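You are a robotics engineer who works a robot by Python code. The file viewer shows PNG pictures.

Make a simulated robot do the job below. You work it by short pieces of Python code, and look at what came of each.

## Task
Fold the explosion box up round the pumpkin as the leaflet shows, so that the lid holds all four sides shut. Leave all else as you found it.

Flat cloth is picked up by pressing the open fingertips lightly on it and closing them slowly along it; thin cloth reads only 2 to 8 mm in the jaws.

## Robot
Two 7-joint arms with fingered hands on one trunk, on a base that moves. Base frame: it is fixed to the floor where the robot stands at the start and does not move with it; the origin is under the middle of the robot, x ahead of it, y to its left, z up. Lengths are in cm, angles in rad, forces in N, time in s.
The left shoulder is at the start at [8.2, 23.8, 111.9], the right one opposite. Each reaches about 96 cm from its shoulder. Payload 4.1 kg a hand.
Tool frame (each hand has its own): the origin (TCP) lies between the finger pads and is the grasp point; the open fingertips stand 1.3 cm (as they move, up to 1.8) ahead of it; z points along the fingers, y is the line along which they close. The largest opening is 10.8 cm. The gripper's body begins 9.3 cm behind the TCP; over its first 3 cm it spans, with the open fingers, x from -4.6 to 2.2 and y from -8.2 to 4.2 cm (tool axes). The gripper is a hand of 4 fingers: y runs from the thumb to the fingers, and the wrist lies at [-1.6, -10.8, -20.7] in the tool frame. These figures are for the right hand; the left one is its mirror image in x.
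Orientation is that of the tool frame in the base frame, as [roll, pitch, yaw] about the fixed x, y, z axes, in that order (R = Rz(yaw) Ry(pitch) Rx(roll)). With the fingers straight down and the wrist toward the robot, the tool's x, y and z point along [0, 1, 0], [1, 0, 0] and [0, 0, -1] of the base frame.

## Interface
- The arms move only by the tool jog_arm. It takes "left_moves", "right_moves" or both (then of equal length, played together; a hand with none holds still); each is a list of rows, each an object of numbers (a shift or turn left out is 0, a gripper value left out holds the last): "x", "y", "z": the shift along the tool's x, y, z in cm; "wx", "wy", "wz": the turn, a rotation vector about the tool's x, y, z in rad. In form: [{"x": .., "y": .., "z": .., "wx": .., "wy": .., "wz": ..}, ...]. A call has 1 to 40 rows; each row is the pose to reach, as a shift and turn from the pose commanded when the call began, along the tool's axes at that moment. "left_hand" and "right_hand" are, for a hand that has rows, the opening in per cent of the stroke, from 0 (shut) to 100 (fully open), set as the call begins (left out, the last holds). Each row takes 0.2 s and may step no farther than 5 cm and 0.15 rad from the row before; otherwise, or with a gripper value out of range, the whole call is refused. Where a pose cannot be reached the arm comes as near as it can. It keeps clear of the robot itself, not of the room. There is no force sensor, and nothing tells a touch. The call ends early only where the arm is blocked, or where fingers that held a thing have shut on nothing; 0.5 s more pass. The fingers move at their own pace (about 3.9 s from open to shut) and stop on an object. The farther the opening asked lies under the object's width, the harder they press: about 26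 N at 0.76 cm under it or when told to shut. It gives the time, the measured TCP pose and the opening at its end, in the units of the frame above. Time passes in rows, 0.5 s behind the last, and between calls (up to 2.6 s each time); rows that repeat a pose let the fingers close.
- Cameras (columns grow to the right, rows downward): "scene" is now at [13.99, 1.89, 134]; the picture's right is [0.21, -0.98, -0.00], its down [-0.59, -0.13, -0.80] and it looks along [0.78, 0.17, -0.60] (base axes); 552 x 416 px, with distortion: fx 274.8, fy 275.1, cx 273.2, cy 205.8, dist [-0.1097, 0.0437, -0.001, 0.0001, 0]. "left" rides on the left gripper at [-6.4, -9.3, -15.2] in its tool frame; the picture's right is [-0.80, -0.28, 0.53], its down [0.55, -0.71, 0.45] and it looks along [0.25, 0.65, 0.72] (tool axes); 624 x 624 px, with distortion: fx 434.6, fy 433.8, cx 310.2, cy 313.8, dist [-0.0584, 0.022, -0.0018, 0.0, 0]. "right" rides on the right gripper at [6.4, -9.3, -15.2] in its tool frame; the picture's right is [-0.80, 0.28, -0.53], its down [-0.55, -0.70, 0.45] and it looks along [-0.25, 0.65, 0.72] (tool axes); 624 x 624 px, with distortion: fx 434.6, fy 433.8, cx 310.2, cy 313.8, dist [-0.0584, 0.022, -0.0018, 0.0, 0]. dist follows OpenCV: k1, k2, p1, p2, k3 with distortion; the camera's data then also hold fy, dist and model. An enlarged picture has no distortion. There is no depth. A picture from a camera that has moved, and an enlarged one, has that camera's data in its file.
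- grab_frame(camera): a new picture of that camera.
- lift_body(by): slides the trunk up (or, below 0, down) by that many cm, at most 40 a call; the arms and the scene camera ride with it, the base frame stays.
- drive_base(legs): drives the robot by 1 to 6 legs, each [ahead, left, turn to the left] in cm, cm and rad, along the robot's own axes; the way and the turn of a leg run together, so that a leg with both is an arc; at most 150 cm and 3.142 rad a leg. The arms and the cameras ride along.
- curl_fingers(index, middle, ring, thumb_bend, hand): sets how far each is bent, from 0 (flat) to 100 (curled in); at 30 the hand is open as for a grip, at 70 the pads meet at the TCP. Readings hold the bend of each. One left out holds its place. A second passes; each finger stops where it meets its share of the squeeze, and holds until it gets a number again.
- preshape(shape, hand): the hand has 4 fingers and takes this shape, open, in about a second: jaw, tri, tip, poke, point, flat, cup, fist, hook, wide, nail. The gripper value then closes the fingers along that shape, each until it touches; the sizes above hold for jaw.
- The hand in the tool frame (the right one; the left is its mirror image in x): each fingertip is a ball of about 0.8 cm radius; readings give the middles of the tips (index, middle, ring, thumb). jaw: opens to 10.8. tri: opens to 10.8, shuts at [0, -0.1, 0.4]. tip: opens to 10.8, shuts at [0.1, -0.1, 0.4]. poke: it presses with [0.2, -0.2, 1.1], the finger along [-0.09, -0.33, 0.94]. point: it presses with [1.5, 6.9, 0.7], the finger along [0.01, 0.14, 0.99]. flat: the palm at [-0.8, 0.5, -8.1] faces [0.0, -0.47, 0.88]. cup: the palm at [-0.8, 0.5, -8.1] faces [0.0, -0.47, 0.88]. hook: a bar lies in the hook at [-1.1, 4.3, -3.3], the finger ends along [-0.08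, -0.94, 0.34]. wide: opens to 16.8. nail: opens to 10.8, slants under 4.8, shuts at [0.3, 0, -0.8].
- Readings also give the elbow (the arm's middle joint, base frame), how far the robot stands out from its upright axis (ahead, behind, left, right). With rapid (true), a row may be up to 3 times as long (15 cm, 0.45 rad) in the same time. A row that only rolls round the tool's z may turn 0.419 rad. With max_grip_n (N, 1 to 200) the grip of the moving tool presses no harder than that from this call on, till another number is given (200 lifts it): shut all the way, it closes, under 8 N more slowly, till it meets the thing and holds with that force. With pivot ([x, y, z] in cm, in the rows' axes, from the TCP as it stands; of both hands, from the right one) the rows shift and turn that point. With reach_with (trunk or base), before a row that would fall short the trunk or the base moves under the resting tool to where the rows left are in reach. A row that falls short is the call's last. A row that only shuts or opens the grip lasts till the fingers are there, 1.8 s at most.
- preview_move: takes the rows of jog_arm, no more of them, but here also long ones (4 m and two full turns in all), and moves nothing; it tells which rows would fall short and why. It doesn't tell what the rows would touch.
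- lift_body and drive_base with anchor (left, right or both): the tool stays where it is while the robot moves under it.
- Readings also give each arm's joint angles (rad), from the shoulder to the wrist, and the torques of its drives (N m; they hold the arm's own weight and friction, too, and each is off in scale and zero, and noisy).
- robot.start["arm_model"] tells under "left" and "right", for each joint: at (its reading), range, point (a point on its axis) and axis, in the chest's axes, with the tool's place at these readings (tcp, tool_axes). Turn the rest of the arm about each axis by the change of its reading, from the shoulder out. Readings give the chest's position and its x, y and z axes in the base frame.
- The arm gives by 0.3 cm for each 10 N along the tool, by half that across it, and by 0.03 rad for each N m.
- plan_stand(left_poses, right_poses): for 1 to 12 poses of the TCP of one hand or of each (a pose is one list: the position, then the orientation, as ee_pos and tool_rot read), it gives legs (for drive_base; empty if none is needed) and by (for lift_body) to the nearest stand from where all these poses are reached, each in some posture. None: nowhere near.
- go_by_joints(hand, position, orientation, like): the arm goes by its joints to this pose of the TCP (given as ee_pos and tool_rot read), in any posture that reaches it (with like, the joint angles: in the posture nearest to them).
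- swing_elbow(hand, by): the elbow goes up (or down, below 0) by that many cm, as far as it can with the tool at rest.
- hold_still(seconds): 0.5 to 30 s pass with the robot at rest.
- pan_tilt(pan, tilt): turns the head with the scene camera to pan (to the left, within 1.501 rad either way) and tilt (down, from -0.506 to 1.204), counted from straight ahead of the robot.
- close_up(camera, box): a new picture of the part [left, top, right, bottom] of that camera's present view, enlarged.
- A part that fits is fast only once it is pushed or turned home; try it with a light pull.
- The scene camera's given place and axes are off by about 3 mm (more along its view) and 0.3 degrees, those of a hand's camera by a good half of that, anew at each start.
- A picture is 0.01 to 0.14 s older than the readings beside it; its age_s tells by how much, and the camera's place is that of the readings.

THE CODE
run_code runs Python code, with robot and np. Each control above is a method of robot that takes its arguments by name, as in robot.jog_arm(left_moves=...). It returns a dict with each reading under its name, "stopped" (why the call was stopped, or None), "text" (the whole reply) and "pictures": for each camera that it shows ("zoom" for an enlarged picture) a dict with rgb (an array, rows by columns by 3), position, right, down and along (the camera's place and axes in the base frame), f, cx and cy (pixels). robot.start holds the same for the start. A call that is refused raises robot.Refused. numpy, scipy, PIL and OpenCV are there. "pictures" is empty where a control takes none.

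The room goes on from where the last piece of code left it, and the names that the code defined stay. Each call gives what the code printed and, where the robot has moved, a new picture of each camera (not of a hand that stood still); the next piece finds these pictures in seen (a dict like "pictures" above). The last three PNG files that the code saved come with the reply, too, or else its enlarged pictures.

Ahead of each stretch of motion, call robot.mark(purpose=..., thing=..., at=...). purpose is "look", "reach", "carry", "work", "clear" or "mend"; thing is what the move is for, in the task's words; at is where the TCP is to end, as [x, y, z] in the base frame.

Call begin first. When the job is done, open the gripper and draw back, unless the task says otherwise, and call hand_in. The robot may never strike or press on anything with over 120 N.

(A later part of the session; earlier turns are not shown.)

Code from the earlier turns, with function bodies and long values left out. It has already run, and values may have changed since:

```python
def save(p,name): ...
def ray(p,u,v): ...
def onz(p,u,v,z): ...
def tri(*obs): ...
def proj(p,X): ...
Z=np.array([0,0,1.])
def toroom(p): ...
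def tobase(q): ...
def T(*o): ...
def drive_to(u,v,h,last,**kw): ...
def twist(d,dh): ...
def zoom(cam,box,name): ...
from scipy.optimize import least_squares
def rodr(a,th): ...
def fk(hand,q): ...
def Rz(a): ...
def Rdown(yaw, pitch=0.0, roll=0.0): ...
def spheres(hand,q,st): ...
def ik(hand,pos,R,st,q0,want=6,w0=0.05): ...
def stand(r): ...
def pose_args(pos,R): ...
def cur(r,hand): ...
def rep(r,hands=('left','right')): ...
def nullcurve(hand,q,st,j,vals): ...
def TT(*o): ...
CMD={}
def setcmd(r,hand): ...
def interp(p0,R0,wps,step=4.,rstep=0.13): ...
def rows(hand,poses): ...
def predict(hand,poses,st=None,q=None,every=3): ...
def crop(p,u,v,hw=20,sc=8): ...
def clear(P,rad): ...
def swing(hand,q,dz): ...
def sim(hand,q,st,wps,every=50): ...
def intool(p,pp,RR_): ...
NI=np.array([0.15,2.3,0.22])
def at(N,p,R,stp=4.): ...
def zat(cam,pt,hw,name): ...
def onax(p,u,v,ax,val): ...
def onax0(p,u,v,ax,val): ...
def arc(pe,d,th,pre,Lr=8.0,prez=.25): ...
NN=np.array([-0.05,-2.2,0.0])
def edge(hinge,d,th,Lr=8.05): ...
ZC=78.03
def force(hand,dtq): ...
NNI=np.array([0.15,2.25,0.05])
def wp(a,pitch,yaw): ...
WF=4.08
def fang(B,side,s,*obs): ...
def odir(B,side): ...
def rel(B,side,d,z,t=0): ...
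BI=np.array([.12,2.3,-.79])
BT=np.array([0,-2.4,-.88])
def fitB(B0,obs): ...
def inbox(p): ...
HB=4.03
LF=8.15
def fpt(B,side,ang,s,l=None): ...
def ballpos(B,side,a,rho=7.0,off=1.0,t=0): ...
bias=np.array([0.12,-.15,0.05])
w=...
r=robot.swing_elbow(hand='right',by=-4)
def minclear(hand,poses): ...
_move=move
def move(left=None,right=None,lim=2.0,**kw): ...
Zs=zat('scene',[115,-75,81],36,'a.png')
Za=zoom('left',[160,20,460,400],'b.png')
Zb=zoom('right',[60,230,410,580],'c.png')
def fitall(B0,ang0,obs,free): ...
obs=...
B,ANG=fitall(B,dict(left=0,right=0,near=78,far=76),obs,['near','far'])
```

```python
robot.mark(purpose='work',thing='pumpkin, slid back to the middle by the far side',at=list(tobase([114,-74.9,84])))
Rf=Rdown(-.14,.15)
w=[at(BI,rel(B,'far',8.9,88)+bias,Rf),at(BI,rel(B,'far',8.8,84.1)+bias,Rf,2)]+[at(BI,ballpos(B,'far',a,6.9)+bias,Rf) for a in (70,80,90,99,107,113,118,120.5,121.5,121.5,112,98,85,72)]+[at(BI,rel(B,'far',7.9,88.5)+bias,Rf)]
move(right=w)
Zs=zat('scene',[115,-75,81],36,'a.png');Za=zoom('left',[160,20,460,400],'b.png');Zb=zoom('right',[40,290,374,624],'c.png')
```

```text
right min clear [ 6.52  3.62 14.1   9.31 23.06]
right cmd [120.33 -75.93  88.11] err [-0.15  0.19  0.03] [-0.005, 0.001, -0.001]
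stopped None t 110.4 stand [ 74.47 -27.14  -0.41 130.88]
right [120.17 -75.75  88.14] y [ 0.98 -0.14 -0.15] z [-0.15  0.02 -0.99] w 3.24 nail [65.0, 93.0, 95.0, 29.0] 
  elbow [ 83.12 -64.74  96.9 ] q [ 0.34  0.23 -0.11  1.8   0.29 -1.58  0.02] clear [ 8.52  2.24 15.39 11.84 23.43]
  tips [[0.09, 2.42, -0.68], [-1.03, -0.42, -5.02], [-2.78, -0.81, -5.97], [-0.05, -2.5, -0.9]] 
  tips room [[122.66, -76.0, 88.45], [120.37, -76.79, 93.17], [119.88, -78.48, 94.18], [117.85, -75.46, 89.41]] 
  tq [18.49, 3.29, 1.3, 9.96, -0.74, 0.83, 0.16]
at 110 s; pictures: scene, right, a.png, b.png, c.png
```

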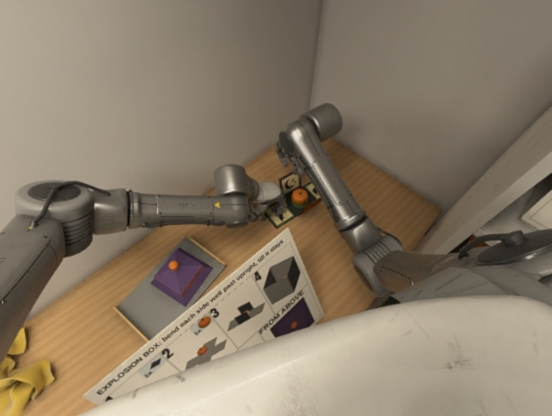

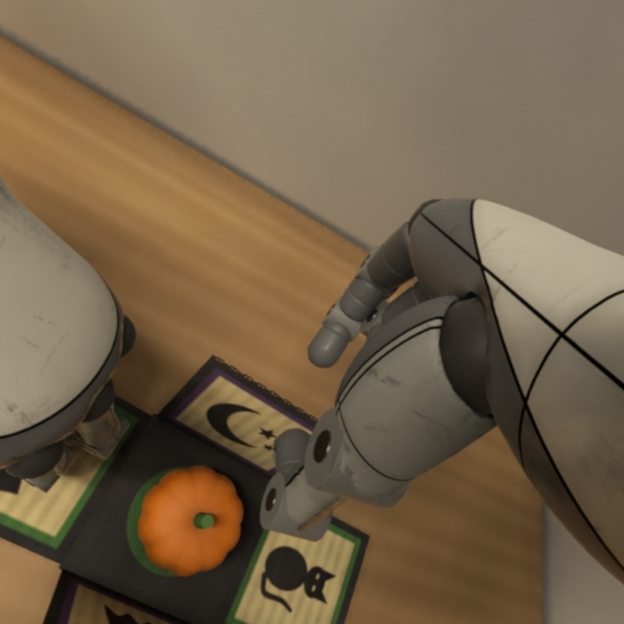

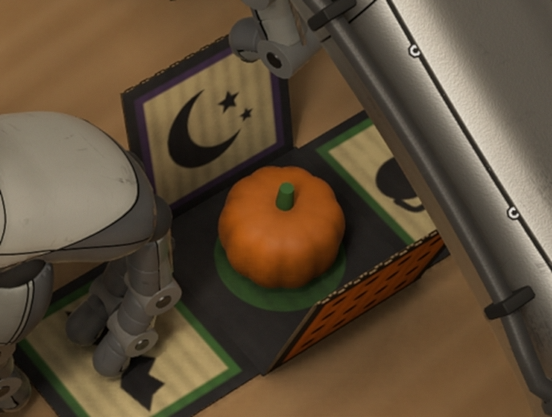

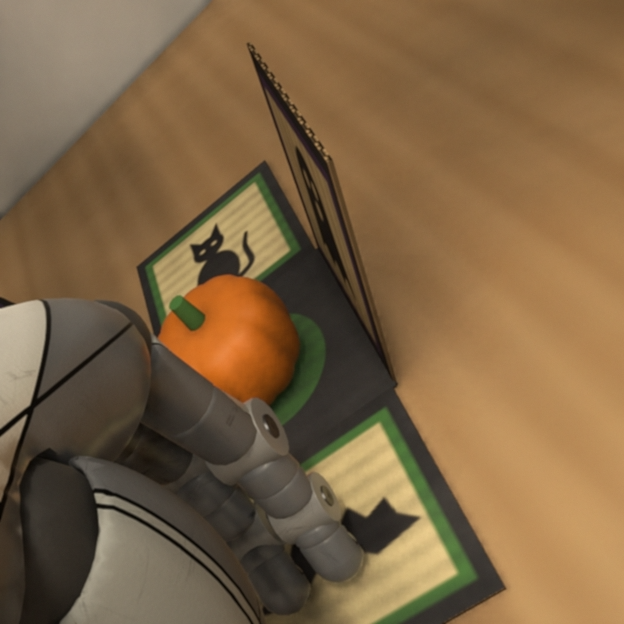

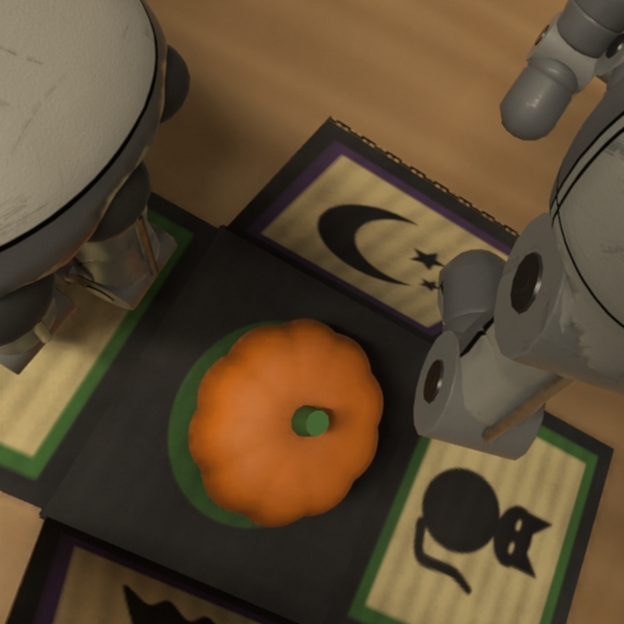

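```python
obs=[(Za,506,589,'left',1,8),(Za,265,161,'right',-1,8),(Za,137,268,'right',1,8),(Za,397,385,'left',1,0),(Za,329,160,'near',-1,8),(Za,248,44,'near',1,8),
(Zb,40,515,'left',1,0),(Zb,221,225,'left',-1,0),(Zb,614,449,'right',1,8),(Zb,330,119,'far',1,8),
(Zs,120,94,'far',1,8),(Zs,317,303,'near',-1,8),(Zs,264,375,'left',1,0)]
B,ANG=fitall(B,dict(left=0,right=0,near=78,far=76),obs,['near','far'])
print('stem',inbox(T((Zb,317,423),(Za,177,303),(Zs,286,188))[0]))
HS=np.array([[.12,2.35,-.78,.95],[0,4,-1.56,1.25],[.1,4.6,-2.75,1],[.2,5.2,-3.93,1.4],[.5,4.1,-6.3,1.2],[.9,3,-8.6,1.5],
[-1,-.42,-5.05,.9],[-1,1.2,-3.6,1.2],[-1,3.3,-4.2,1.4],[-1.1,3,-8.6,1.5],[-2.8,.8,-4.3,1.2],[-2.8,3,-4.5,1.4],[-3.2,2.8,-8.8,1.7],
[0,-2.45,-.88,1],[-.3,-4.75,-1.6,1.5],[-.2,-4.4,-3.4,1.2],[0,-4.1,-5.15,1.8],[0,-3.5,-8.5,2.3],
[.5,0,-10.5,2],[-3.1,0,-10.5,2],[.3,-3,-12.8,2.2],[-2.9,-3,-12.8,2.2],[-1.5,-5.5,-15,3.3],[-1.6,-7.6,-16.3,4.5],[-1.6,-10.8,-20.7,5.5],[-1.6,-15,-26.3,5],[6.8,-10.3,-16.3,2.8]])
def hsp(hand,p,R):
    P=HS[:,:3]*([-1,1,1] if hand=='left' else 1);return p+P@R.T,HS[:,3]
def hh(l,r_):
    a,ra=hsp('left',*l[:2]);b,rb=hsp('right',*r_[:2]);D=np.linalg.norm(a[:,None]-b[None],axis=2)-ra[:,None]-rb[None]
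    return round(D.min(),1),np.unravel_index(D.argmin(),D.shape)
def hf_(hand,pose,side,ang):
    P,rad=hsp(hand,*pose[:2]);o=odir(B,side);t=np.array([-o[1],o[0],0]);th=np.radians(ang);e=o*np.cos(th)+Z*np.sin(th);h0=rel(B,side,HB+.08,78.05)
    Q=h0+np.clip((P-h0)@e,0,LF)[:,None]*e+np.clip((P-h0)@t,-WF,WF)[:,None]*t
    return round((np.linalg.norm(P-Q,axis=1)-rad).min(),1)
YL=B[2]-np.pi/2+.08;YR=B[2]-np.pi/2+.22
# t>0 is counter-clockwise: towards near for the left flap, towards far for the right flap
for tl,tr in ((0,0),(-.7,-.7),(-1.5,-1.5)):
  print('offsets',tl,tr)
  for a in (0,30,50,58,65):
    l=at(NN,ballpos(B,'left',a,8.05,0,tl),Rdown(YL,-.08));r_=at(NNI,ballpos(B,'right',a,8.05,0,tr),Rdown(YR,.3-.003*a))
    print(' lift',a,hh(l,r_),[hf_(h_,p_,sd,ANG[sd]) for h_,p_ in (('left',l),('right',r_)) for sd in('near','far')])
print('left bend')
for a,p_ in ((60,-.14),(88,-.27),(113,-.45),(134,-.55)):
    l=at(BT,ballpos(B,'left',a,6.9,1,-1.5),Rdown(YL,p_));r_=at(BI,ballpos(B,'right',22,6.5,1,-1.5),Rdown(YR+.2,.3))
    print(a,hh(l,r_),[hf_(h_,p_,sd,ANG[sd]) for h_,p_ in (('left',l),('right',r_)) for sd in('near','far')])
print('right bend')
KD=np.array([0,4.0,-1.56])
for a,p_ in ((40,.3),(60,.35),(88,.4),(113,.45),(134,.5)):
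    l=at(KD,ballpos(B,'left',78,6.0,1.1,-2.3),Rdown(YL,-.5));r_=at(BI,ballpos(B,'right',a,6.9,1,-1.0),Rdown(YR,p_))
    print(a,hh(l,r_),[hf_(h_,p_,sd,ANG[sd]) for h_,p_ in (('left',l),('right',r_)) for sd in('near','far')],hf_('right',r_,'left',80))
q=sim('right',r['right_joint angles'],stand(r),[([116,-82,90],Rdown(-.7,.25))]+[at(NNI,ballpos(B,'right',a,8.05,0,0),Rdown(YR,.3)) for a in (0,58)]+[at(BI,ballpos(B,'right',134,6.9,1,-1),Rdown(YR,.5))])
q=sim('left',r['left_joint angles'],stand(r),[at(NN,ballpos(B,'left',a,8.05,0,0),Rdown(YL,-.08)) for a in (0,58)]+[at(BT,ballpos(B,'left',134,6.9,1,-1.5),Rdown(YL,-.55)),l])
```

```text
B [114.726, -74.998, -0.145] {'near': 73.7, 'far': 75.9} off [ 0.09 -0.03 -0.02 -0.04  0.01  0.43 -0.05  0.02  0.04] res [ 0.01 -0.02  0.07  0.1   0.09  0.07 -0.08  0.03 -0.02 -0.03 -0.06 -0.13
  0.06 -0.02 -0.01  0.11 -0.03 -0.01 -0.05 -0.08  0.09 -0.02 -0.04  0.04
 -0.04 -0.02]
stem [ 0.23 -0.12  4.72]
offsets 0 0
 lift 0 (np.float64(8.5), (np.int64(3), np.int64(14))) [np.float64(4.2), np.float64(2.6), np.float64(2.3), np.float64(5.4)]
 lift 30 (np.float64(6.2), (np.int64(3), np.int64(14))) [np.float64(5.0), np.float64(2.4), np.float64(2.7), np.float64(6.0)]
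 lift 50 (np.float64(2.9), (np.int64(3), np.int64(14))) [np.float64(5.4), np.float64(2.9), np.float64(3.1), np.float64(6.0)]
 lift 58 (np.float64(1.4), (np.int64(3), np.int64(14))) [np.float64(5.5), np.float64(3.4), np.float64(3.2), np.float64(6.1)]
 lift 65 (np.float64(-0.0), (np.int64(3), np.int64(16))) [np.float64(5.6), np.float64(3.8), np.float64(3.3), np.float64(6.0)]
offsets -0.7 -0.7
 lift 0 (np.float64(8.9), (np.int64(3), np.int64(14))) [np.float64(4.8), np.float64(2.3), np.float64(1.8), np.float64(6.1)]
 lift 30 (np.float64(6.7), (np.int64(3), np.int64(14))) [np.float64(5.6), np.float64(1.9), np.float64(2.1), np.float64(6.7)]
 lift 50 (np.float64(3.5), (np.int64(3), np.int64(14))) [np.float64(6.0), np.float64(2.5), np.float64(2.4), np.float64(6.7)]
 lift 58 (np.float64(2.2), (np.int64(3), np.int64(16))) [np.float64(6.2), np.float64(3.0), np.float64(2.6), np.float64(6.8)]
 lift 65 (np.float64(0.9), (np.int64(3), np.int64(16))) [np.float64(6.3), np.float64(3.4), np.float64(2.7), np.float64(6.6)]
offsets -1.5 -1.5
 lift 0 (np.float64(9.4), (np.int64(3), np.int64(14))) [np.float64(5.5), np.float64(1.9), np.float64(1.2), np.float64(6.8)]
 lift 30 (np.float64(7.4), (np.int64(3), np.int64(14))) [np.float64(6.4), np.float64(1.5), np.float64(1.3), np.float64(7.4)]
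 lift 50 (np.float64(4.6), (np.int64(3), np.int64(14))) [np.float64(6.8), np.float64(2.1), np.float64(1.7), np.float64(7.5)]
 lift 58 (np.float64(3.2), (np.int64(3), np.int64(16))) [np.float64(7.0), np.float64(2.7), np.float64(1.9), np.float64(7.6)]
 lift 65 (np.float64(1.9), (np.int64(22), np.int64(26))) [np.float64(7.1), np.float64(3.1), np.float64(2.0), np.float64(7.3)]
left bend
60 (np.float64(3.6), (np.int64(5), np.int64(26))) [np.float64(6.4), np.float64(1.0), np.float64(-0.5), np.float64(7.4)]
88 (np.float64(1.0), (np.int64(5), np.int64(26))) [np.float64(6.4), np.float64(2.3), np.float64(-0.5), np.float64(7.4)]
113 (np.float64(0.1), (np.int64(5), np.int64(26))) [np.float64(5.8), np.float64(2.5), np.float64(-0.5), np.float64(7.4)]
134 (np.float64(0.8), (np.int64(5), np.int64(26))) [np.float64(5.4), np.float64(1.7), np.float64(-0.5), np.float64(7.4)]
right bend
40 (np.float64(8.5), (np.int64(3), np.int64(14))) [np.float64(6.8), np.float64(2.6), np.float64(1.6), np.float64(6.4)] 7.3
60 (np.float64(7.1), (np.int64(3), np.int64(14))) [np.float64(6.8), np.float64(2.6), np.float64(2.2), np.float64(6.7)] 6.3
88 (np.float64(4.9), (np.int64(3), np.int64(14))) [np.float64(6.8), np.float64(2.6), np.float64(2.9), np.float64(5.8)] 3.9
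113 (np.float64(3.2), (np.int64(3), np.int64(14))) [np.float64(6.8), np.float64(2.6), np.float64(2.4), np.float64(5.0)] 1.7
134 (np.float64(2.2), (np.int64(3), np.int64(14))) [np.float64(6.8), np.float64(2.6), np.float64(1.8), np.float64(4.3)] 0.2
4 [116. -82.  90.] err 0.0 el [ 84.58 -65.06  97.31] q [ 0.37  0.21  0.02  1.76  0.08 -1.75  0.37] cl [ 8.56  3.27 18.89 12.31]
6 [112.67 -84.83  78.76] err 0.0 el [ 84.67 -60.3   95.88] q [ 0.33  0.07  0.15  1.46 -0.25 -1.6   0.99] cl [ 4.55  7.15 16.28  6.54]
1 [113.22 -81.09  85.59] err 0.01 el [ 86.12 -58.56  96.07] q [ 0.35  0.02  0.12  1.65 -0.31 -1.81  0.96] cl [ 2.52  9.25 15.73 11.07]
2 [113.44 -72.43  84.12] err 0.01 el [ 86.86 -53.74  95.82] q [ 0.33 -0.1   0.13  1.69 -0.27 -1.92  0.98] cl [-1.25 11.51 15.24 10.82]
1 [116.38 -65.24  78.23] err 0.0 el [121.12 -21.32 110.7 ] q [ 1.01  0.23 -1.65  1.38  0.62 -0.47  0.6 ] cl [ 6.17 34.31 10.38  5.39]
1 [115.83 -68.98  85.05] err 0.01 el [122.48 -24.3  114.99] q [ 1.14  0.2  -1.62  1.45  0.72 -0.56  0.63] cl [ 6.4  32.16  9.02 12.21]
3 [116.04 -77.76  84.21] err 0.01 el [114.   -25.52 105.47] q [ 0.85  0.01 -1.37  1.05  0.37 -0.07  0.51] cl [ 3.3  31.46 13.55  8.75]
3 [118.1  -66.29  80.4 ] err 0.01 el [116.76 -14.83 103.38] q [ 0.72  0.27 -1.39  1.33  0.3  -0.1   0.51] cl [ 3.5  38.04 11.55  5.31]
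at 110 s; pictures: none, as the robot has not moved
```

```python
st=stand(r)
for dyaw,sw in ((.3,2.0),(.3,3.0),(.22,3)):
    YR=B[2]-np.pi/2+dyaw;print('--',dyaw,sw)
    q=sim('right',r['right_joint angles'],st,[at(NI,rel(B,'right',13.3,88,-.7),Rdown(YR,.3))])
    q=swing('right',q,sw);P,rad,_,_,el=spheres('right',q,st);print('swung',el,clear(P,rad).min(axis=1))
    q=sim('right',q,st,[at(NNI,ballpos(B,'right',a,8.05,0,-.7),Rdown(YR,.3-.003*a)) for a in (0,58)]+[at(BI,ballpos(B,'right',130,6.9,1,-.5),Rdown(YR,.5))])
YR=B[2]-np.pi/2+.3
for a,p_ in ((60,-.1),(88,-.2),(113,-.27),(134,-.3)):
    l=at(BT,ballpos(B,'left',a,6.9,1,-1.8),Rdown(YL,p_));r_=at(BI,ballpos(B,'right',22,6.5,1,-1.),Rdown(YR,.45))
    print(a,hh(l,r_),[hf_(h_,p_,sd,ANG[sd]) for h_,p_ in (('left',l),('right',r_)) for sd in('near','far')])
```

```text
-- 0.3 2.0
9 [111.63 -85.97  88.89] err 0.0 el [ 86.1  -62.73  97.1 ] q [ 0.39  0.12  0.18  1.68 -0.21 -1.85  0.83] cl [ 5.92  6.02 17.72 12.1 ]
swung [ 86.1  -62.73  97.1 ] [ 5.92  6.02 17.72 12.1  14.44]
2 [111.81 -84.76  78.76] err 0.01 el [ 83.59 -60.36  95.51] q [ 0.31  0.08  0.14  1.5  -0.23 -1.59  0.91] cl [ 5.07  6.59 17.54  6.54]
1 [112.34 -80.93  85.21] err 0.01 el [ 82.85 -57.02  94.65] q [ 0.26  0.02  0.02  1.72 -0.43 -1.68  0.95] cl [ 1.93  9.38 17.46  9.65]
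2 [113.69 -72.93  84.39] err 0.01 el [ 87.12 -54.46  95.97] q [ 0.35 -0.09  0.13  1.68 -0.25 -1.92  0.91] cl [-1.02 11.51 15.12 10.97]
-- 0.3 3.0
9 [111.63 -85.97  88.89] err 0.0 el [ 86.1  -62.73  97.1 ] q [ 0.39  0.12  0.18  1.68 -0.21 -1.85  0.83] cl [ 5.92  6.02 17.72 12.1 ]
swung [ 86.1  -62.73  97.1 ] [ 5.92  6.02 17.72 12.1  14.44]
2 [111.81 -84.76  78.76] err 0.01 el [ 83.59 -60.36  95.51] q [ 0.31  0.08  0.14  1.5  -0.23 -1.59  0.91] cl [ 5.07  6.59 17.54  6.54]
1 [112.34 -80.93  85.21] err 0.01 el [ 82.85 -57.02  94.65] q [ 0.26  0.02  0.02  1.72 -0.43 -1.68  0.95] cl [ 1.93  9.38 17.46  9.65]
2 [113.69 -72.93  84.39] err 0.01 el [ 87.12 -54.46  95.97] q [ 0.35 -0.09  0.13  1.68 -0.25 -1.92  0.91] cl [-1.02 11.51 15.12 10.97]
-- 0.22 3
10 [111.8  -85.94  88.89] err 0.0 el [ 86.74 -62.29  97.23] q [ 0.41  0.11  0.19  1.66 -0.25 -1.86  0.89] cl [ 5.27  6.66 17.14 12.23]
swung [ 94.74 -54.37 100.31] [-3.3  11.38 17.14 15.31 14.6 ]
2 [111.98 -84.73  78.76] err 0.01 el [ 91.95 -52.72  98.39] q [ 0.49 -0.2   0.63  1.42 -0.61 -1.44  0.65] cl [-3.32 11.43 16.97  6.54]
1 [112.52 -80.9   85.21] err 0.01 el [ 91.38 -46.84  98.47] q [ 0.43 -0.34  0.5   1.64 -0.8  -1.45  0.67] cl [-4.02 11.46 16.65 12.88]
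2 [113.88 -72.9   84.39] err 0.01 el [ 94.56 -46.02 100.71] q [ 0.54 -0.39  0.61  1.61 -0.67 -1.73  0.63] cl [-5.54 11.4  14.8  11.89]
60 (np.float64(5.9), (np.int64(3), np.int64(16))) [np.float64(6.6), np.float64(0.6), np.float64(1.0), np.float64(6.5)]
88 (np.float64(3.6), (np.int64(9), np.int64(26))) [np.float64(6.7), np.float64(2.0), np.float64(1.0), np.float64(6.5)]
113 (np.float64(2.0), (np.int64(12), np.int64(26))) [np.float64(6.2), np.float64(2.1), np.float64(1.0), np.float64(6.5)]
134 (np.float64(0.7), (np.int64(3), np.int64(17))) [np.float64(5.9), np.float64(1.2), np.float64(1.0), np.float64(6.5)]
at 110 s; pictures: none, as the robot has not moved
```

```python
YL=B[2]-np.pi/2+.04;YR=B[2]-np.pi/2+.25
NTT=np.array([0,-1.85,.15])
RLn=Rdown(YL,-.08);RRn=Rdown(YR,.3)
robot.mark(purpose='reach',thing='left and right sides of the box',at=list(tobase(rel(B,'left',11,78.2))))
move(left=[(CMD['left'][0]+Z*2,CMD['left'][1]),(rel(B,'left',12.5,82,-.5),RLn)],
     right=[at(NI,rel(B,'right',10.5,89,1),Rdown(-1.15,.3)),at(NI,rel(B,'right',13.3,84,-.5),RRn),at(NI,rel(B,'right',13.3,80.5,-.5),RRn)])
r=robot.preshape(shape='nail',hand='left')
move(left=[at(NTT,rel(B,'left',13.0,80,-.5),RLn,.25)],left_hand=30,max_grip_n=200)
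Zs=zat('scene',[115,-75,80],55,'a.png')
```

```text
left min clear [ 7.25 34.64  7.55  8.27 39.16]
right min clear [ 5.71  2.7  15.99  9.17 14.51]
left cmd [117.03 -62.7   82.  ] err [ 0.29 -0.23  0.7 ] [-0.014, 0.006, -0.001]
right cmd [111.94 -85.98  81.39] err [-0.33  0.07  0.19] [-0.003, -0.003, -0.002]
stopped None t 114.1 stand [ 74.48 -27.15  -0.41 130.95]
left [117.32 -62.93  82.7 ] y [-0.1  -0.99  0.09] z [-0.01 -0.09 -1.  ] w 2.65 tri [59.0, 60.0, 95.0, 60.0] 
  elbow [124.22 -18.36 113.97] q [ 1.06  0.35 -1.64  1.57  0.65 -0.5   0.59] clear [ 7.52 36.79  7.36 10.23 41.48]
  tips [[-0.92, 2.09, 0.5], [0.9, 2.15, 0.4], [2.7, -0.78, -6.02], [0.16, -2.23, 0.3]] 
  tips room [[116.18, -64.95, 82.4], [117.98, -65.19, 82.5], [120.17, -61.88, 88.61], [117.71, -60.77, 82.19]] 
  tq [20.7, 1.38, 11.69, 4.64, -1.15, 0.49, -0.11]
right [111.61 -85.91  81.58] y [ 0.1  -0.95 -0.29] z [-0.03  0.29 -0.96] w 3.23 nail [65.0, 93.0, 95.0, 29.0] 
  elbow [ 81.74 -64.27  96.45] q [ 0.29  0.22  0.02  1.58 -0.09 -1.7   1.06] clear [ 9.44  1.88 17.66  9.7  14.62]
  tips [[0.09, 2.42, -0.68], [-1.03, -0.42, -5.02], [-2.78, -0.81, -5.97], [-0.05, -2.5, -0.9]] 
  tips room [[111.96, -88.4, 81.52], [110.68, -87.08, 86.5], [108.93, -87.16, 87.52], [111.34, -83.8, 83.17]] 
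  tq [16.72, 5.15, 0.73, 10.46, -1.24, 0.48, 0.16]
left min clear [ 7.06 35.86  7.73  7.47 40.27]
left cmd [116.91 -64.03  80.3 ] err [ 0.32 -0.31  0.92] [-0.014, 0.006, -0.001]
stopped None t 117.2 stand [ 74.48 -27.17  -0.41 130.95]
left [117.23 -64.34  81.22] y [-0.1  -0.99  0.09] z [-0.01 -0.09 -1.  ] w 3.29 nail [66.0, 93.0, 95.0, 31.0] 
  elbow [123.1  -19.93 112.96] q [ 1.06  0.29 -1.65  1.48  0.67 -0.47  0.56] clear [ 7.39 35.96  8.37  8.61 40.  ]
  tips [[-0.04, 2.42, -0.79], [0.98, -0.36, -5.08], [2.67, -0.78, -5.85], [-0.04, -2.41, -0.89]] 
  tips room [[116.95, -66.66, 82.24], [118.31, -63.62, 86.24], [120.05, -63.31, 86.96], [117.45, -61.87, 81.88]] 
  tq [21.01, 1.43, 11.49, 4.78, -1.33, 0.37, -0.05]
at 117 s; pictures: scene, right, left, a.png
```

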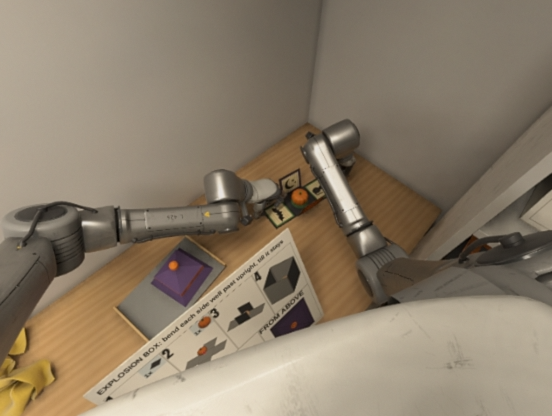

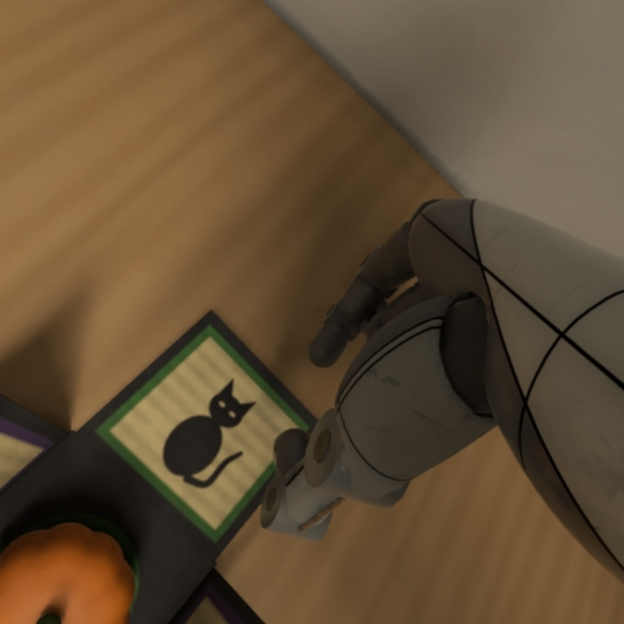

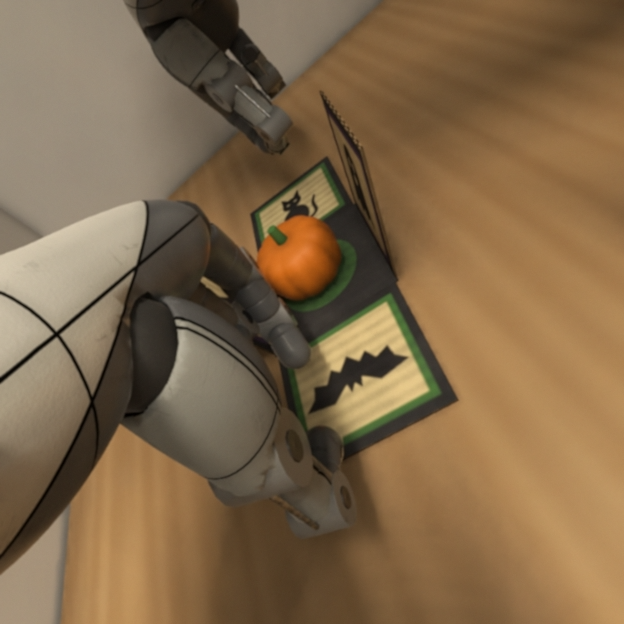

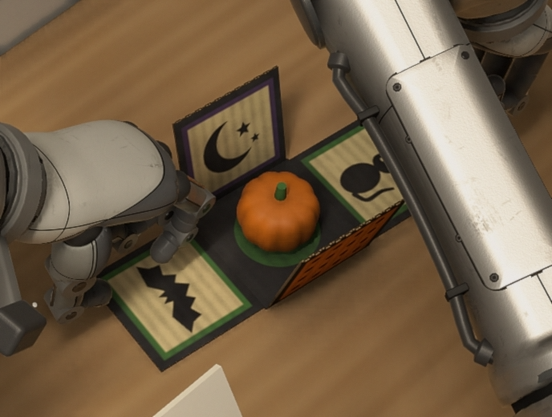

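```python
L=seen['left'];Rp=seen['right']
obs=[(L,458,400,'left',1,8),(L,327,156,'right',-1,8),(L,250,213,'right',1,8),(Rp,212,310,'right',1,8),(Rp,74,430,'right',1,0),(Rp,215,566,'right',-1,0),(Zs,161,371,'left',1,8)]
B,ANG=fitall(B,ANG,obs,[])
CMD['left']=(CMD['left'][0]+[.3,-.27,.8],cur(r,'left')[1]);CMD['right']=(CMD['right'][0]+[-.24,.13,.11],CMD['right'][1])
robot.mark(purpose='work',thing='left and right sides of the box',at=list(tobase(rel(B,'left',6,85))))
TL,TR=-.6,-.6
def lp(d,z): return (rel(B,'left',d,z,TL),RLn)       # left TCP
def rp(d,z): return (rel(B,'right',d,z,TR-.5),RRn)   # right TCP
E=12.18
wl=[lp(E-1.1,79.5),lp(E-1.1,78.6),lp(E-1.1,78.1)]+[lp(E-1.1-1.8*k/6,78.08) for k in range(1,7)]
wr=[rp(E-1.2,80),rp(E-1.2,79.15),rp(E-1.2,78.66)]+[rp(E-1.2-1.75*k/6,78.63) for k in range(1,7)]
tqL=np.array(r['left_joint torques']);tqR=np.array(r['right_joint torques'])
move(left=wl,right=wr,lim=1.5)
print('FL',force('left',np.array(r['left_joint torques'])-tqL),'FR',force('right',np.array(r['right_joint torques'])-tqR))
for h_,i in(('left',3),('right',0)):
    p_,R_=cur(r,h_);print(h_,inbox(p_+R_@r[h_+'_fingertips'][i]))
Zb=zat('right',rel(B,'right',12,78.5,1),70,'b.png');Za=zat('left',rel(B,'left',12,78.5,1),80,'c.png');Zs=zat('scene',rel(B,'left',11,79),16,'a.png')
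```

```text
B [114.767, -75.084, -0.148] {} off [ 0.05  0.09  0.06 -0.05 -0.07  0.18  0.   -0.02  0.01] res [-0.05  0.01  0.02 -0.04  0.03  0.03  0.02 -0.04 -0.04  0.14  0.   -0.11
 -0.    0.  ]
left min clear [ 6.89 34.76  9.01  5.24 38.31]
right min clear [ 7.91  2.12 16.78  6.4  14.71]
left cmd [116.73 -65.99  78.08] err [-0.06  0.18  0.4 ] [0.002, -0.002, 0.003]
right cmd [112.31 -84.05  78.63] err [ 0.01 -0.35  0.39] [-0.016, -0.007, -0.01]
stopped None t 119.5 stand [ 74.22 -26.88  -0.41 130.94]
left [116.67 -65.81  78.48] y [-0.1  -0.99  0.08] z [-0.01 -0.08 -1.  ] w 3.7 nail [66.0, 93.0, 95.0, 22.0] 
  elbow [121.57 -21.89 111.38] q [ 1.04  0.22 -1.67  1.36  0.69 -0.44  0.53] clear [ 6.8  34.7  10.32  5.82 38.7 ]
  tips [[-0.12, 2.44, -0.69], [0.98, -0.36, -5.08], [2.67, -0.78, -5.85], [0.21, -3.18, -0.8]] 
  tips room [[116.31, -68.17, 79.36], [117.71, -65.16, 83.52], [119.44, -64.86, 84.26], [117.21, -62.62, 79.03]] 
  tq [20.92, -2.16, 11.61, 3.77, -1.7, 1.23, -0.22]
right [112.32 -84.4   79.02] y [ 0.09 -0.96 -0.28] z [-0.02  0.28 -0.96] w 4.19 nail [59.0, 93.0, 95.0, 30.0] 
  elbow [ 80.82 -64.43  95.94] q [ 0.28  0.23 -0.07  1.53 -0.08 -1.63  1.16] clear [ 9.33  1.61 17.01  7.07 16.35]
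  tips [[0.09, 3.02, -0.72], [-1.03, -0.42, -5.02], [-2.78, -0.81, -5.97], [-0.05, -2.5, -0.9]] 
  tips room [[112.71, -87.48, 78.87], [111.37, -85.5, 83.95], [109.61, -85.56, 84.96], [112.06, -82.27, 80.58]] 
  tq [12.45, -1.27, -1.66, 7.28, 2.24, -0.24, -0.02]
FL [  1.03 -13.53  -9.73] FR [ 1.02 10.7  -9.08]
left [ 0.57 12.69  1.03]
right [ -0.21 -12.56   0.87]
at 120 s; pictures: scene, right, left, b.png, c.png, a.png
```

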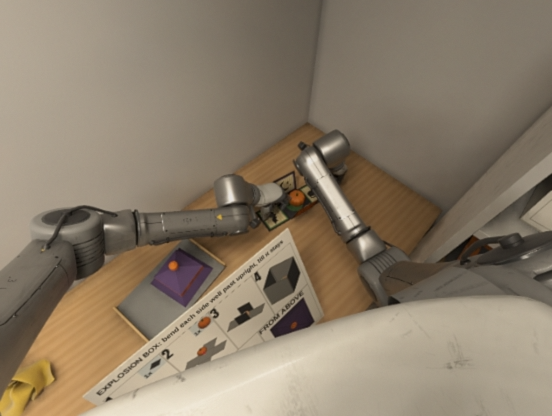

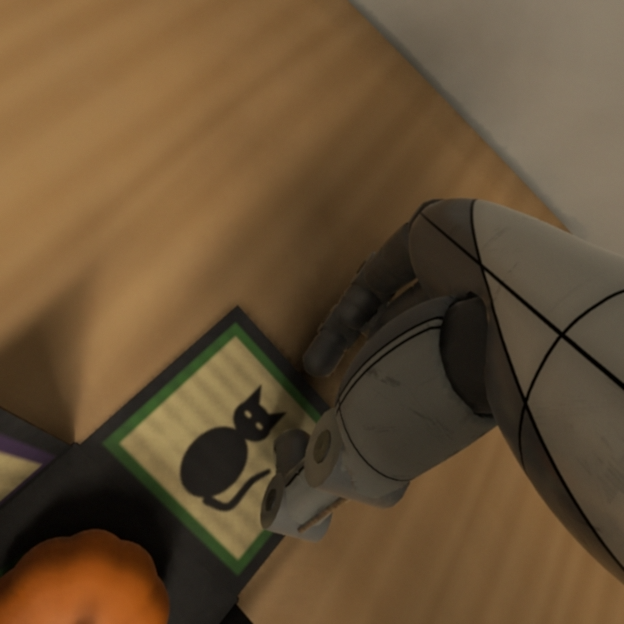

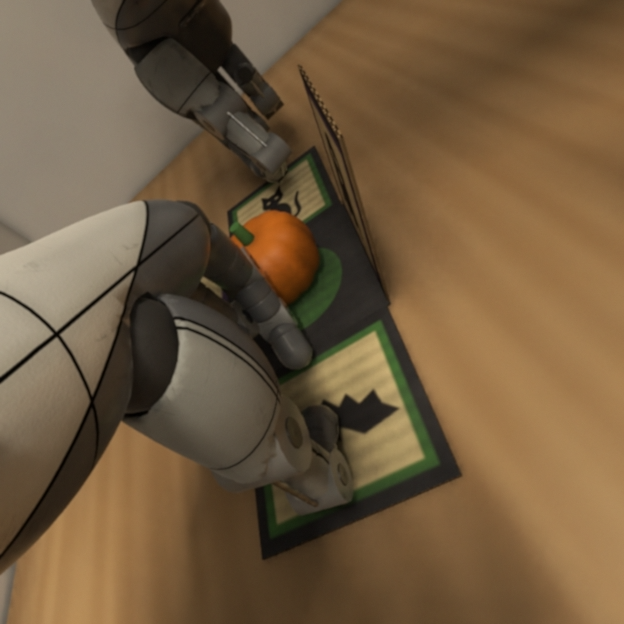

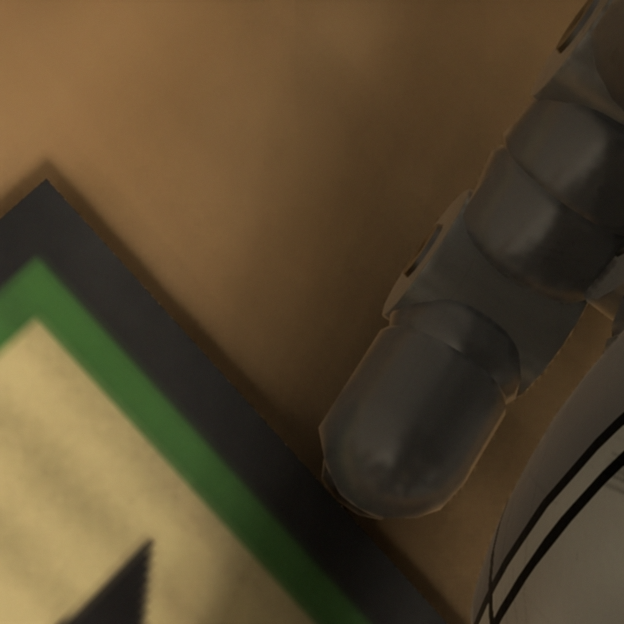

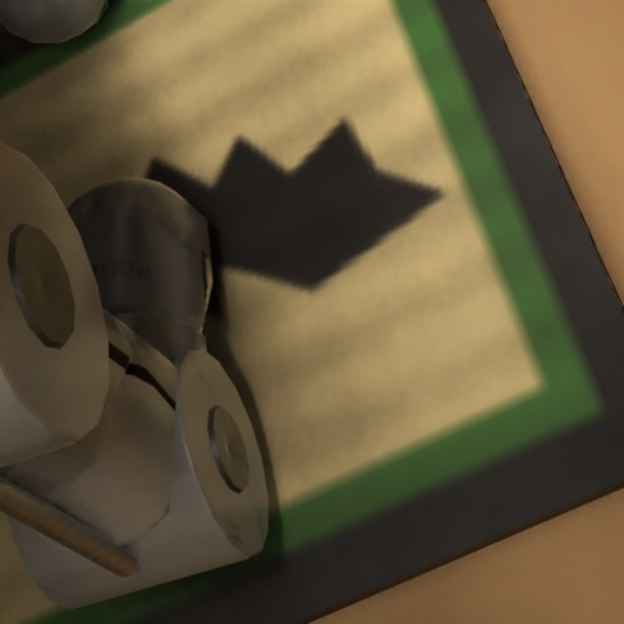

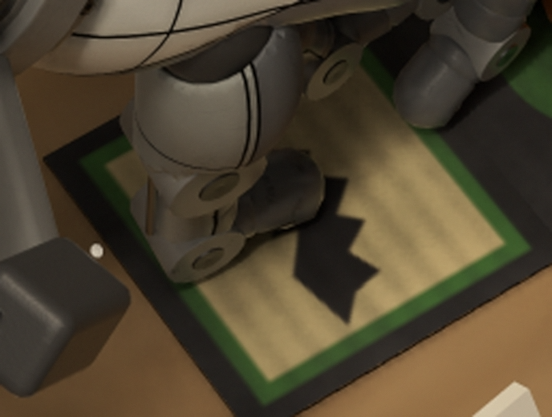

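```python
L=seen['left'];Rp=seen['right']
for uv in [(462,476),(263,559),(314,146),(227,211),(389,305)]: print('l',inbox(toroom(onz(L,*uv,ZC))))
for uv in [(238,305),(76,443),(238,603)]: print('r',inbox(toroom(onz(Rp,*uv,ZC))))
print(inbox(toroom(onz(Zs,44,159,ZC))))
print(toroom(L['position']),toroom(Za['position']),toroom(Rp['position']),toroom(Zb['position']))
g=robot.grab_frame(camera='scene');print({k:v for k,v in g.items() if k!='pictures'})
print(robot.preview_move(left_moves=[dict(x=0)],right_moves=[dict(x=0)])['text'])
Zs=zat('scene',[115,-75,80],50,'a.png');Za=zoom('left',[160,50,420,310],'b.png');Zc=zoom('right',[0,280,344,624],'c.png')
```

```text
l [-3.59 14.54  0.03]
l [ 4.63 14.3   0.03]
l [ -4.08 -10.23   0.03]
l [  4.15 -10.56   0.03]
l [-3.87  6.57  0.03]
r [  3.94 -10.28   0.03]
r [ 4.27 -2.17  0.03]
r [-4.32 -1.87  0.03]
[ 4.5  14.16  0.03]
[111.5  -54.81  92.44] [111.5  -54.81  92.44] [118.36 -78.96  95.85] [118.47 -79.01  95.81]
{'stopped': None, 'text': 'taken', 'taken': ''}
every row is in reach
left fingertips at the last pose, as now bent (base frame): [[134.4, 12.1, 79.1], [133.8, 15.4, 83.2], [135.0, 16.6, 83.9], [132.3, 15.6, 79.0]]
right fingertips at the last pose, as now bent (base frame): [[141.9, -4.3, 78.8], [140.4, -4.4, 83.6], [139.0, -5.5, 84.6], [138.9, -1.4, 80.2]]
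at 120 s; pictures: scene, a.png, b.png, c.png
```

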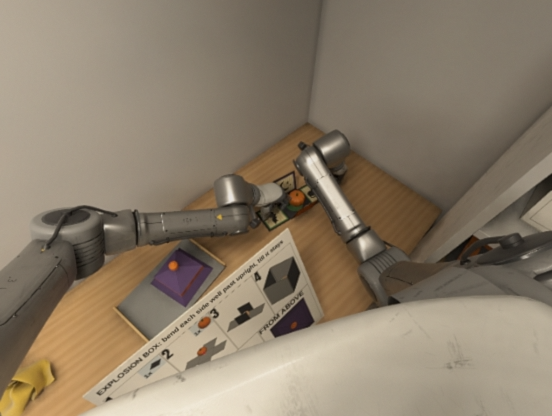

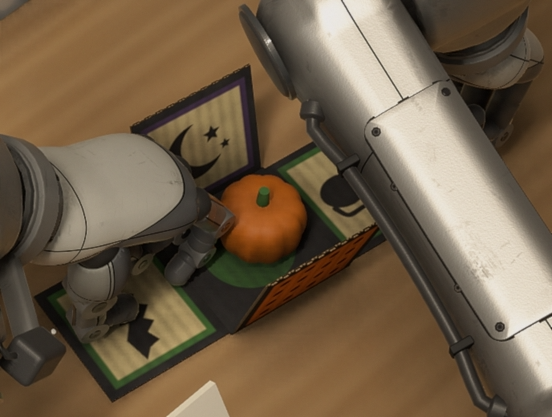

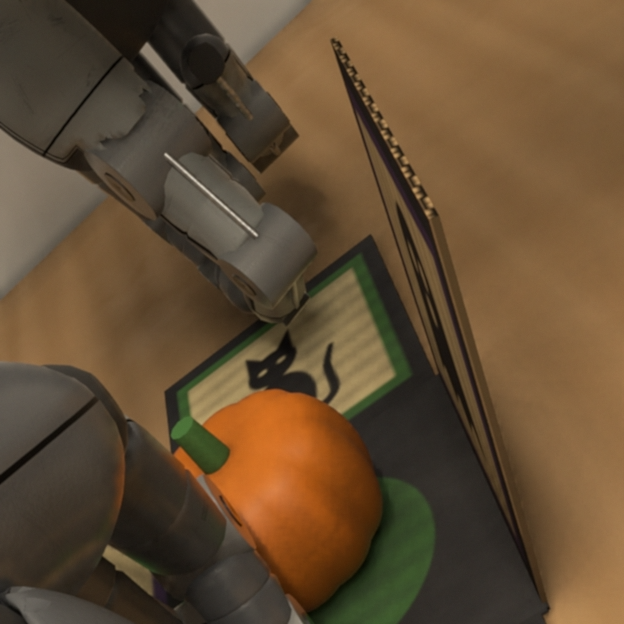

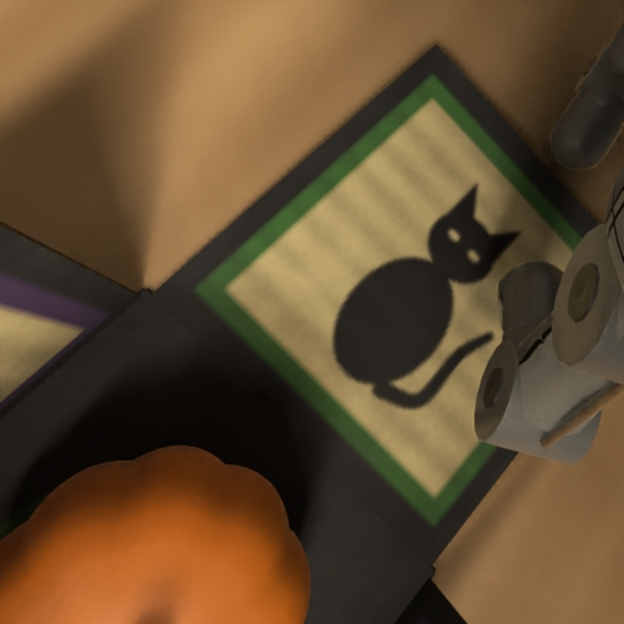

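```python
obs=[(L,462,476,'left',1,8),(L,263,559,'left',-1,8),(L,389,305,'left',1,0),(Zc,437,42,'right',1,8),(Zc,147,289,'right',1,0),(Zc,434,570,'right',-1,0),(Zs,112,401,'left',1,8),(Zs,34,298,'left',-1,8)]
B,ANG=fitall((B[0],B[1]+2,B[2]),ANG,obs,[])
print('stem',inbox(T((Za,184,430),(Zs,264,191))[0]))
dr=-odir(B,'right');p0=CMD['right'][0].copy()
print(inbox(p0+RRn@NI),inbox(CMD['left'][0]))
pc=p0+dr*2.15;pe=pc-dr*1.2+Z*.25
wl=[(CMD['left'][0]-Z*.4,Rdown(YL,-.04))]
wr=[(p0,RRn),(p0+dr*.2,RRn),(pc,RRn,.36)]+[(arc(pe,dr,np.radians(a),.7)+dr*s_,RRn) for a,s_ in ((0.5,.52),(3,.53),(6,.55),(10,.57),(16,.6),(24,.62),(32,.63),(40,.63),(48,.63),(55,.63))]
print([hh(wl[0],x)[0] for x in wr[-4:]],[hf_('right',x,'near',74) for x in wr[-8:]])
```

```text
B [115.261, -73.011, -0.174] {} off [ 0.04  0.13  0.03  0.   -0.06  0.29 -0.04 -0.06 -0.05] res [-0.02  0.    0.05  0.01 -0.04 -0.03  0.01  0.01  0.03  0.03 -0.05 -0.02
  0.    0.05 -0.01 -0.06]
stem [ 0.26 -0.99  4.65]
[ -0.26 -13.39  -0.26] [0.23 7.16 0.08]
[np.float64(5.1), np.float64(5.0), np.float64(4.7), np.float64(4.1)] [np.float64(1.7), np.float64(1.8), np.float64(1.9), np.float64(2.1), np.float64(2.3), np.float64(2.6), np.float64(2.8), np.float64(3.1)]
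at 120 s; pictures: none, as the robot has not moved
```

```python
robot.mark(purpose='work',thing='right side of the box',at=list(tobase(wr[-1][0])))
move(left=wl,right=wr,lim=1.5)
print('FL',force('left',np.array(r['left_joint torques'])-tqL),'FR',force('right',np.array(r['right_joint torques'])-tqR))
Zs=zat('scene',[115,-73,80],50,'a.png')
print(robot.preview_move(left_moves=[dict(x=0)],right_moves=[dict(x=0)])['text'])
```

```text
left min clear [ 7.36 34.44 10.6   4.98 37.92]
right min clear [ 6.15  1.69 15.85  6.4  16.44]
left cmd [116.73 -65.99  77.68] err [0.08 0.12 0.53] [-0.004, -0.001, -0.003]
right cmd [113.25 -78.74  85.23] err [0.11 0.03 0.15] [-0.01, -0.004, -0.001]
stopped None t 124.4 stand [ 74.24 -26.91  -0.41 131.  ]
left [116.81 -65.87  78.21] y [-0.11 -0.99  0.04] z [-0.   -0.04 -1.  ] w 3.24 nail [64.0, 93.0, 95.0, 26.0] 
  elbow [121.35 -23.18 112.29] q [ 1.08  0.2  -1.7   1.34  0.75 -0.46  0.52] clear [ 7.17 34.31 10.22  5.94 38.05]
  tips [[-0.1, 2.55, -0.74], [0.98, -0.36, -5.08], [2.67, -0.78, -5.85], [0.04, -2.47, -0.9]] 
  tips room [[116.44, -68.36, 79.06], [117.84, -65.4, 83.27], [119.57, -65.13, 84.02], [117.12, -63.39, 79.0]] 
  tq [16.04, -0.27, 8.03, 2.74, -0.8, 0.3, -0.2]
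right [113.36 -78.71  85.38] y [ 0.1  -0.95 -0.29] z [-0.03  0.28 -0.96] w 2.96 nail [69.0, 93.0, 95.0, 28.0] 
  elbow [ 81.52 -63.51  96.14] q [ 0.29  0.21 -0.15  1.74 -0.08 -1.87  1.21] clear [ 7.14  2.61 16.07 11.09 21.83]
  tips [[0.02, 2.08, -0.87], [-0.85, -0.4, -5.18], [-2.78, -0.81, -5.97], [-0.05, -2.5, -0.9]] 
  tips room [[113.61, -80.94, 85.62], [112.61, -79.89, 90.46], [110.67, -79.93, 91.32], [113.08, -76.59, 86.96]] 
  tq [13.47, 2.64, 0.41, 7.15, 0.46, 0.09, 0.2]
FL [  0.16 -10.48 -17.26] FR [ 0.02  3.56 -8.06]
every row is in reach
left fingertips at the last pose, as now bent (base frame): [[134.4, 11.9, 78.5], [133.9, 15.2, 82.8], [135.1, 16.4, 83.6], [132.1, 16.4, 78.5]]
right fingertips at the last pose, as now bent (base frame): [[139.9, 0.0, 85.1], [138.1, 0.5, 90.1], [136.6, -0.6, 91.1], [136.5, 3.5, 86.7]]
at 125 s; pictures: scene, right, left, a.png
```

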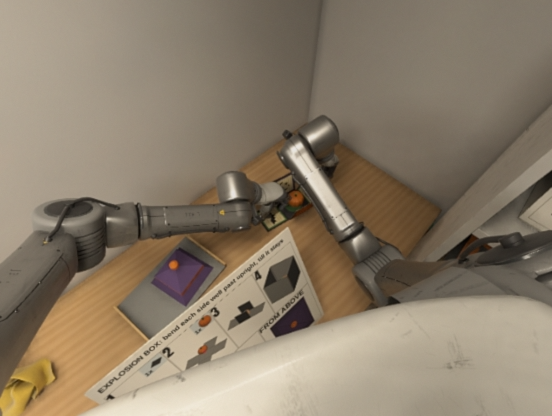

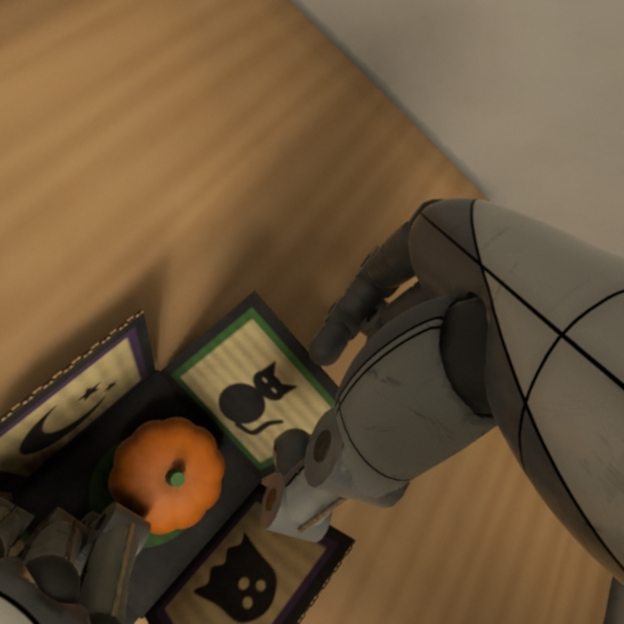

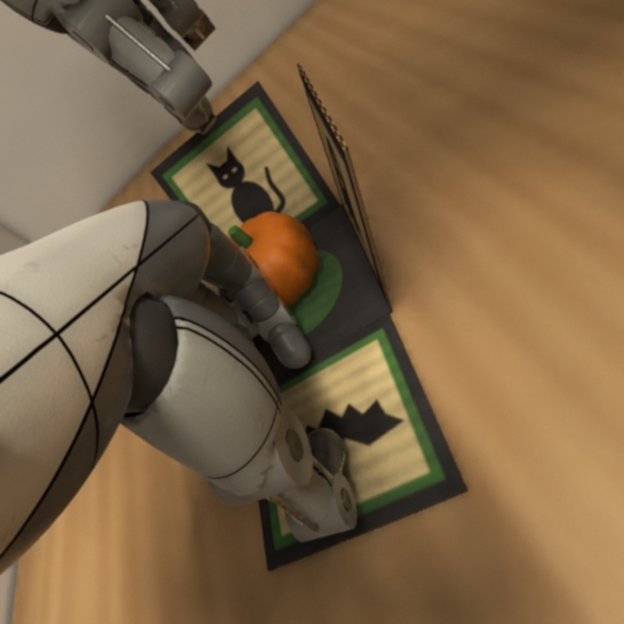

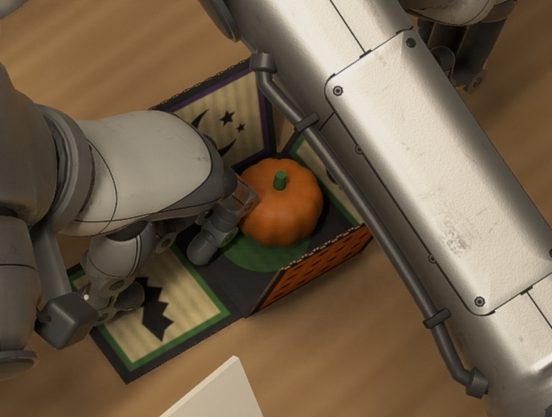

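```python
L=seen['left'];Rp=seen['right']
obs=[(L,468,490,'left',1,8),(L,269,572,'left',-1,8),(L,392,312,'left',1,0),(L,259,81,'right',-1,8),(L,151,172,'right',1,8),(Rp,254,291,'right',1,8),(Rp,160,370,'right',1,0),(Zs,126,385,'left',1,8)]
B,ANG=fitall(B,dict(ANG,right=55),obs,['right'])
print(inbox(CMD['right'][0]+RRn@NNI),inbox(ballpos(B,'right',ANG['right'],8.05,0,-.3)))
robot.mark(purpose='reach',thing='left side of the box',at=list(tobase(rel(B,'left',11,78.2))))
move(right=[at(NNI,ballpos(B,'right',a,l_,0,-.3),RRn) for a,l_ in ((47,7.8),(39,7.85),(31,7.9),(25,7.95),(22,8.05),(22,8.1))],lim=1.5)
RLn=Rdown(B[2]-np.pi/2+.03,-.055)
move(left=[(CMD['left'][0]+Z*.8,RLn),(CMD['left'][0]+Z*1.7,RLn),(rel(B,'left',E-.9,79.4,-.3),RLn,2.2),(rel(B,'left',E-.9,78.8,-.3),RLn)])
Zs=zat('scene',rel(B,'left',11,79),20,'a.png');Zb=zat('right',rel(B,'right',11.5,81,1),80,'b.png')
```

```text
B [115.35, -72.51, -0.183] {'right': 56.7} off [-0.01  0.13 -0.22  0.09 -0.15 -0.17 -0.08  0.02 -0.04] res [-0.01  0.07  0.1  -0.08 -0.04  0.06 -0.04 -0.03 -0.04 -0.03  0.05 -0.04
 -0.04  0.05 -0.   -0.01]
[-0.19 -8.51  6.52] [-0.3  -8.44  6.78]
right min clear [ 7.74  1.27 16.11  9.56 18.8 ]
Traceback (most recent call last):
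  File "code91", line 7, in <module>
    move(right=[at(NNI,ballpos(B,'right',a,l_,0,-.3),RRn) for a,l_ in ((47,7.8),(39,7.85),(31,7.9),(25,7.95),(22,8.05),(22,8.1))],lim=1.5)
    ~~~~^^^^^^^^^^^^^^^^^^^^^^^^^^^^^^^^^^^^^^^^^^^^^^^^^^^^^^^^^^^^^^^^^^^^^^^^^^^^^^^^^^^^^^^^^^^^^^^^^^^^^^^^^^^^^^^^^^^^^^^^^^^^^^^^^^
  File "code80", line 16, in move
    assert m[[0,1,2,4]].min()>lim,'too near'
           ^^^^^^^^^^^^^^^^^^^^^^
AssertionError: too near
at 125 s; pictures: none, as the robot has not moved
```

```python
wr=[at(NNI,ballpos(B,'right',a,l_,0,-.3),Rdown(YR-dy,p_)) for a,l_,p_,dy in ((47,7.8,.27,.02),(39,7.85,.24,.04),(31,7.9,.22,.06),(25,7.95,.21,.08),(22,8.05,.2,.08),(22,8.1,.2,.08))]
move(right=wr)
RLn=Rdown(B[2]-np.pi/2+.03,-.055)
move(left=[(CMD['left'][0]+Z*.8,RLn),(CMD['left'][0]+Z*1.7,RLn),(rel(B,'left',E-.9,79.4,-.3),RLn,2.2),(rel(B,'left',E-.9,78.8,-.3),RLn)])
Zs=zat('scene',rel(B,'left',11,79),20,'a.png');Zb=zat('right',rel(B,'right',11.5,81,1),80,'b.png')
```

```text
right min clear [ 7.27  2.12 15.94  9.32 20.04]
right cmd [112.75 -81.61  81.58] err [ 0.09 -0.17  0.06] [-0.007, -0.0, 0.001]
stopped None t 126.5 stand [ 74.3  -26.92  -0.41 131.04]
right [112.84 -81.79  81.64] y [ 0.03 -0.98 -0.19] z [-0.    0.19 -0.98] w 3.25 nail [65.0, 93.0, 95.0, 29.0] 
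  elbow [ 80.2  -63.58  95.69] q [ 0.26  0.23 -0.17  1.63 -0.18 -1.73  1.3 ] clear [ 7.37  2.23 16.1   9.78 20.08]
  tips [[0.06, 2.38, -0.69], [-0.99, -0.34, -5.12], [-2.78, -0.81, -5.97], [-0.05, -2.5, -0.9]] 
  tips room [[112.96, -84.25, 81.86], [111.87, -82.46, 86.73], [110.07, -82.21, 87.65], [112.73, -79.51, 83.0]] 
  tq [14.5, 3.07, 0.11, 9.59, -0.36, 0.28, 0.18]
left min clear [ 7.54 35.12  7.81  5.73 37.96]
left cmd [117.69 -61.47  78.8 ] err [-0.18  0.06 -0.02] [-0.009, 0.003, 0.002]
stopped None t 128.1 stand [ 74.32 -27.14  -0.41 130.94]
left [117.52 -61.41  78.78] y [-0.15 -0.99  0.06] z [-0.01 -0.06 -1.  ] w 3.22 nail [64.0, 93.0, 95.0, 29.0] 
  elbow [123.9  -18.37 113.41] q [ 1.06  0.33 -1.72  1.49  0.7  -0.42  0.52] clear [ 7.2  37.9   7.89  6.37 42.49]
  tips [[-0.1, 2.55, -0.74], [0.98, -0.36, -5.08], [2.67, -0.78, -5.85], [0.0, -2.35, -0.94]] 
  tips room [[117.04, -63.87, 79.68], [118.6, -60.88, 83.82], [120.34, -60.67, 84.56], [117.88, -59.04, 79.57]] 
  tq [20.87, 1.68, 11.2, 4.25, -1.21, 0.35, -0.06]
at 128 s; pictures: scene, right, left, a.png, b.png
```

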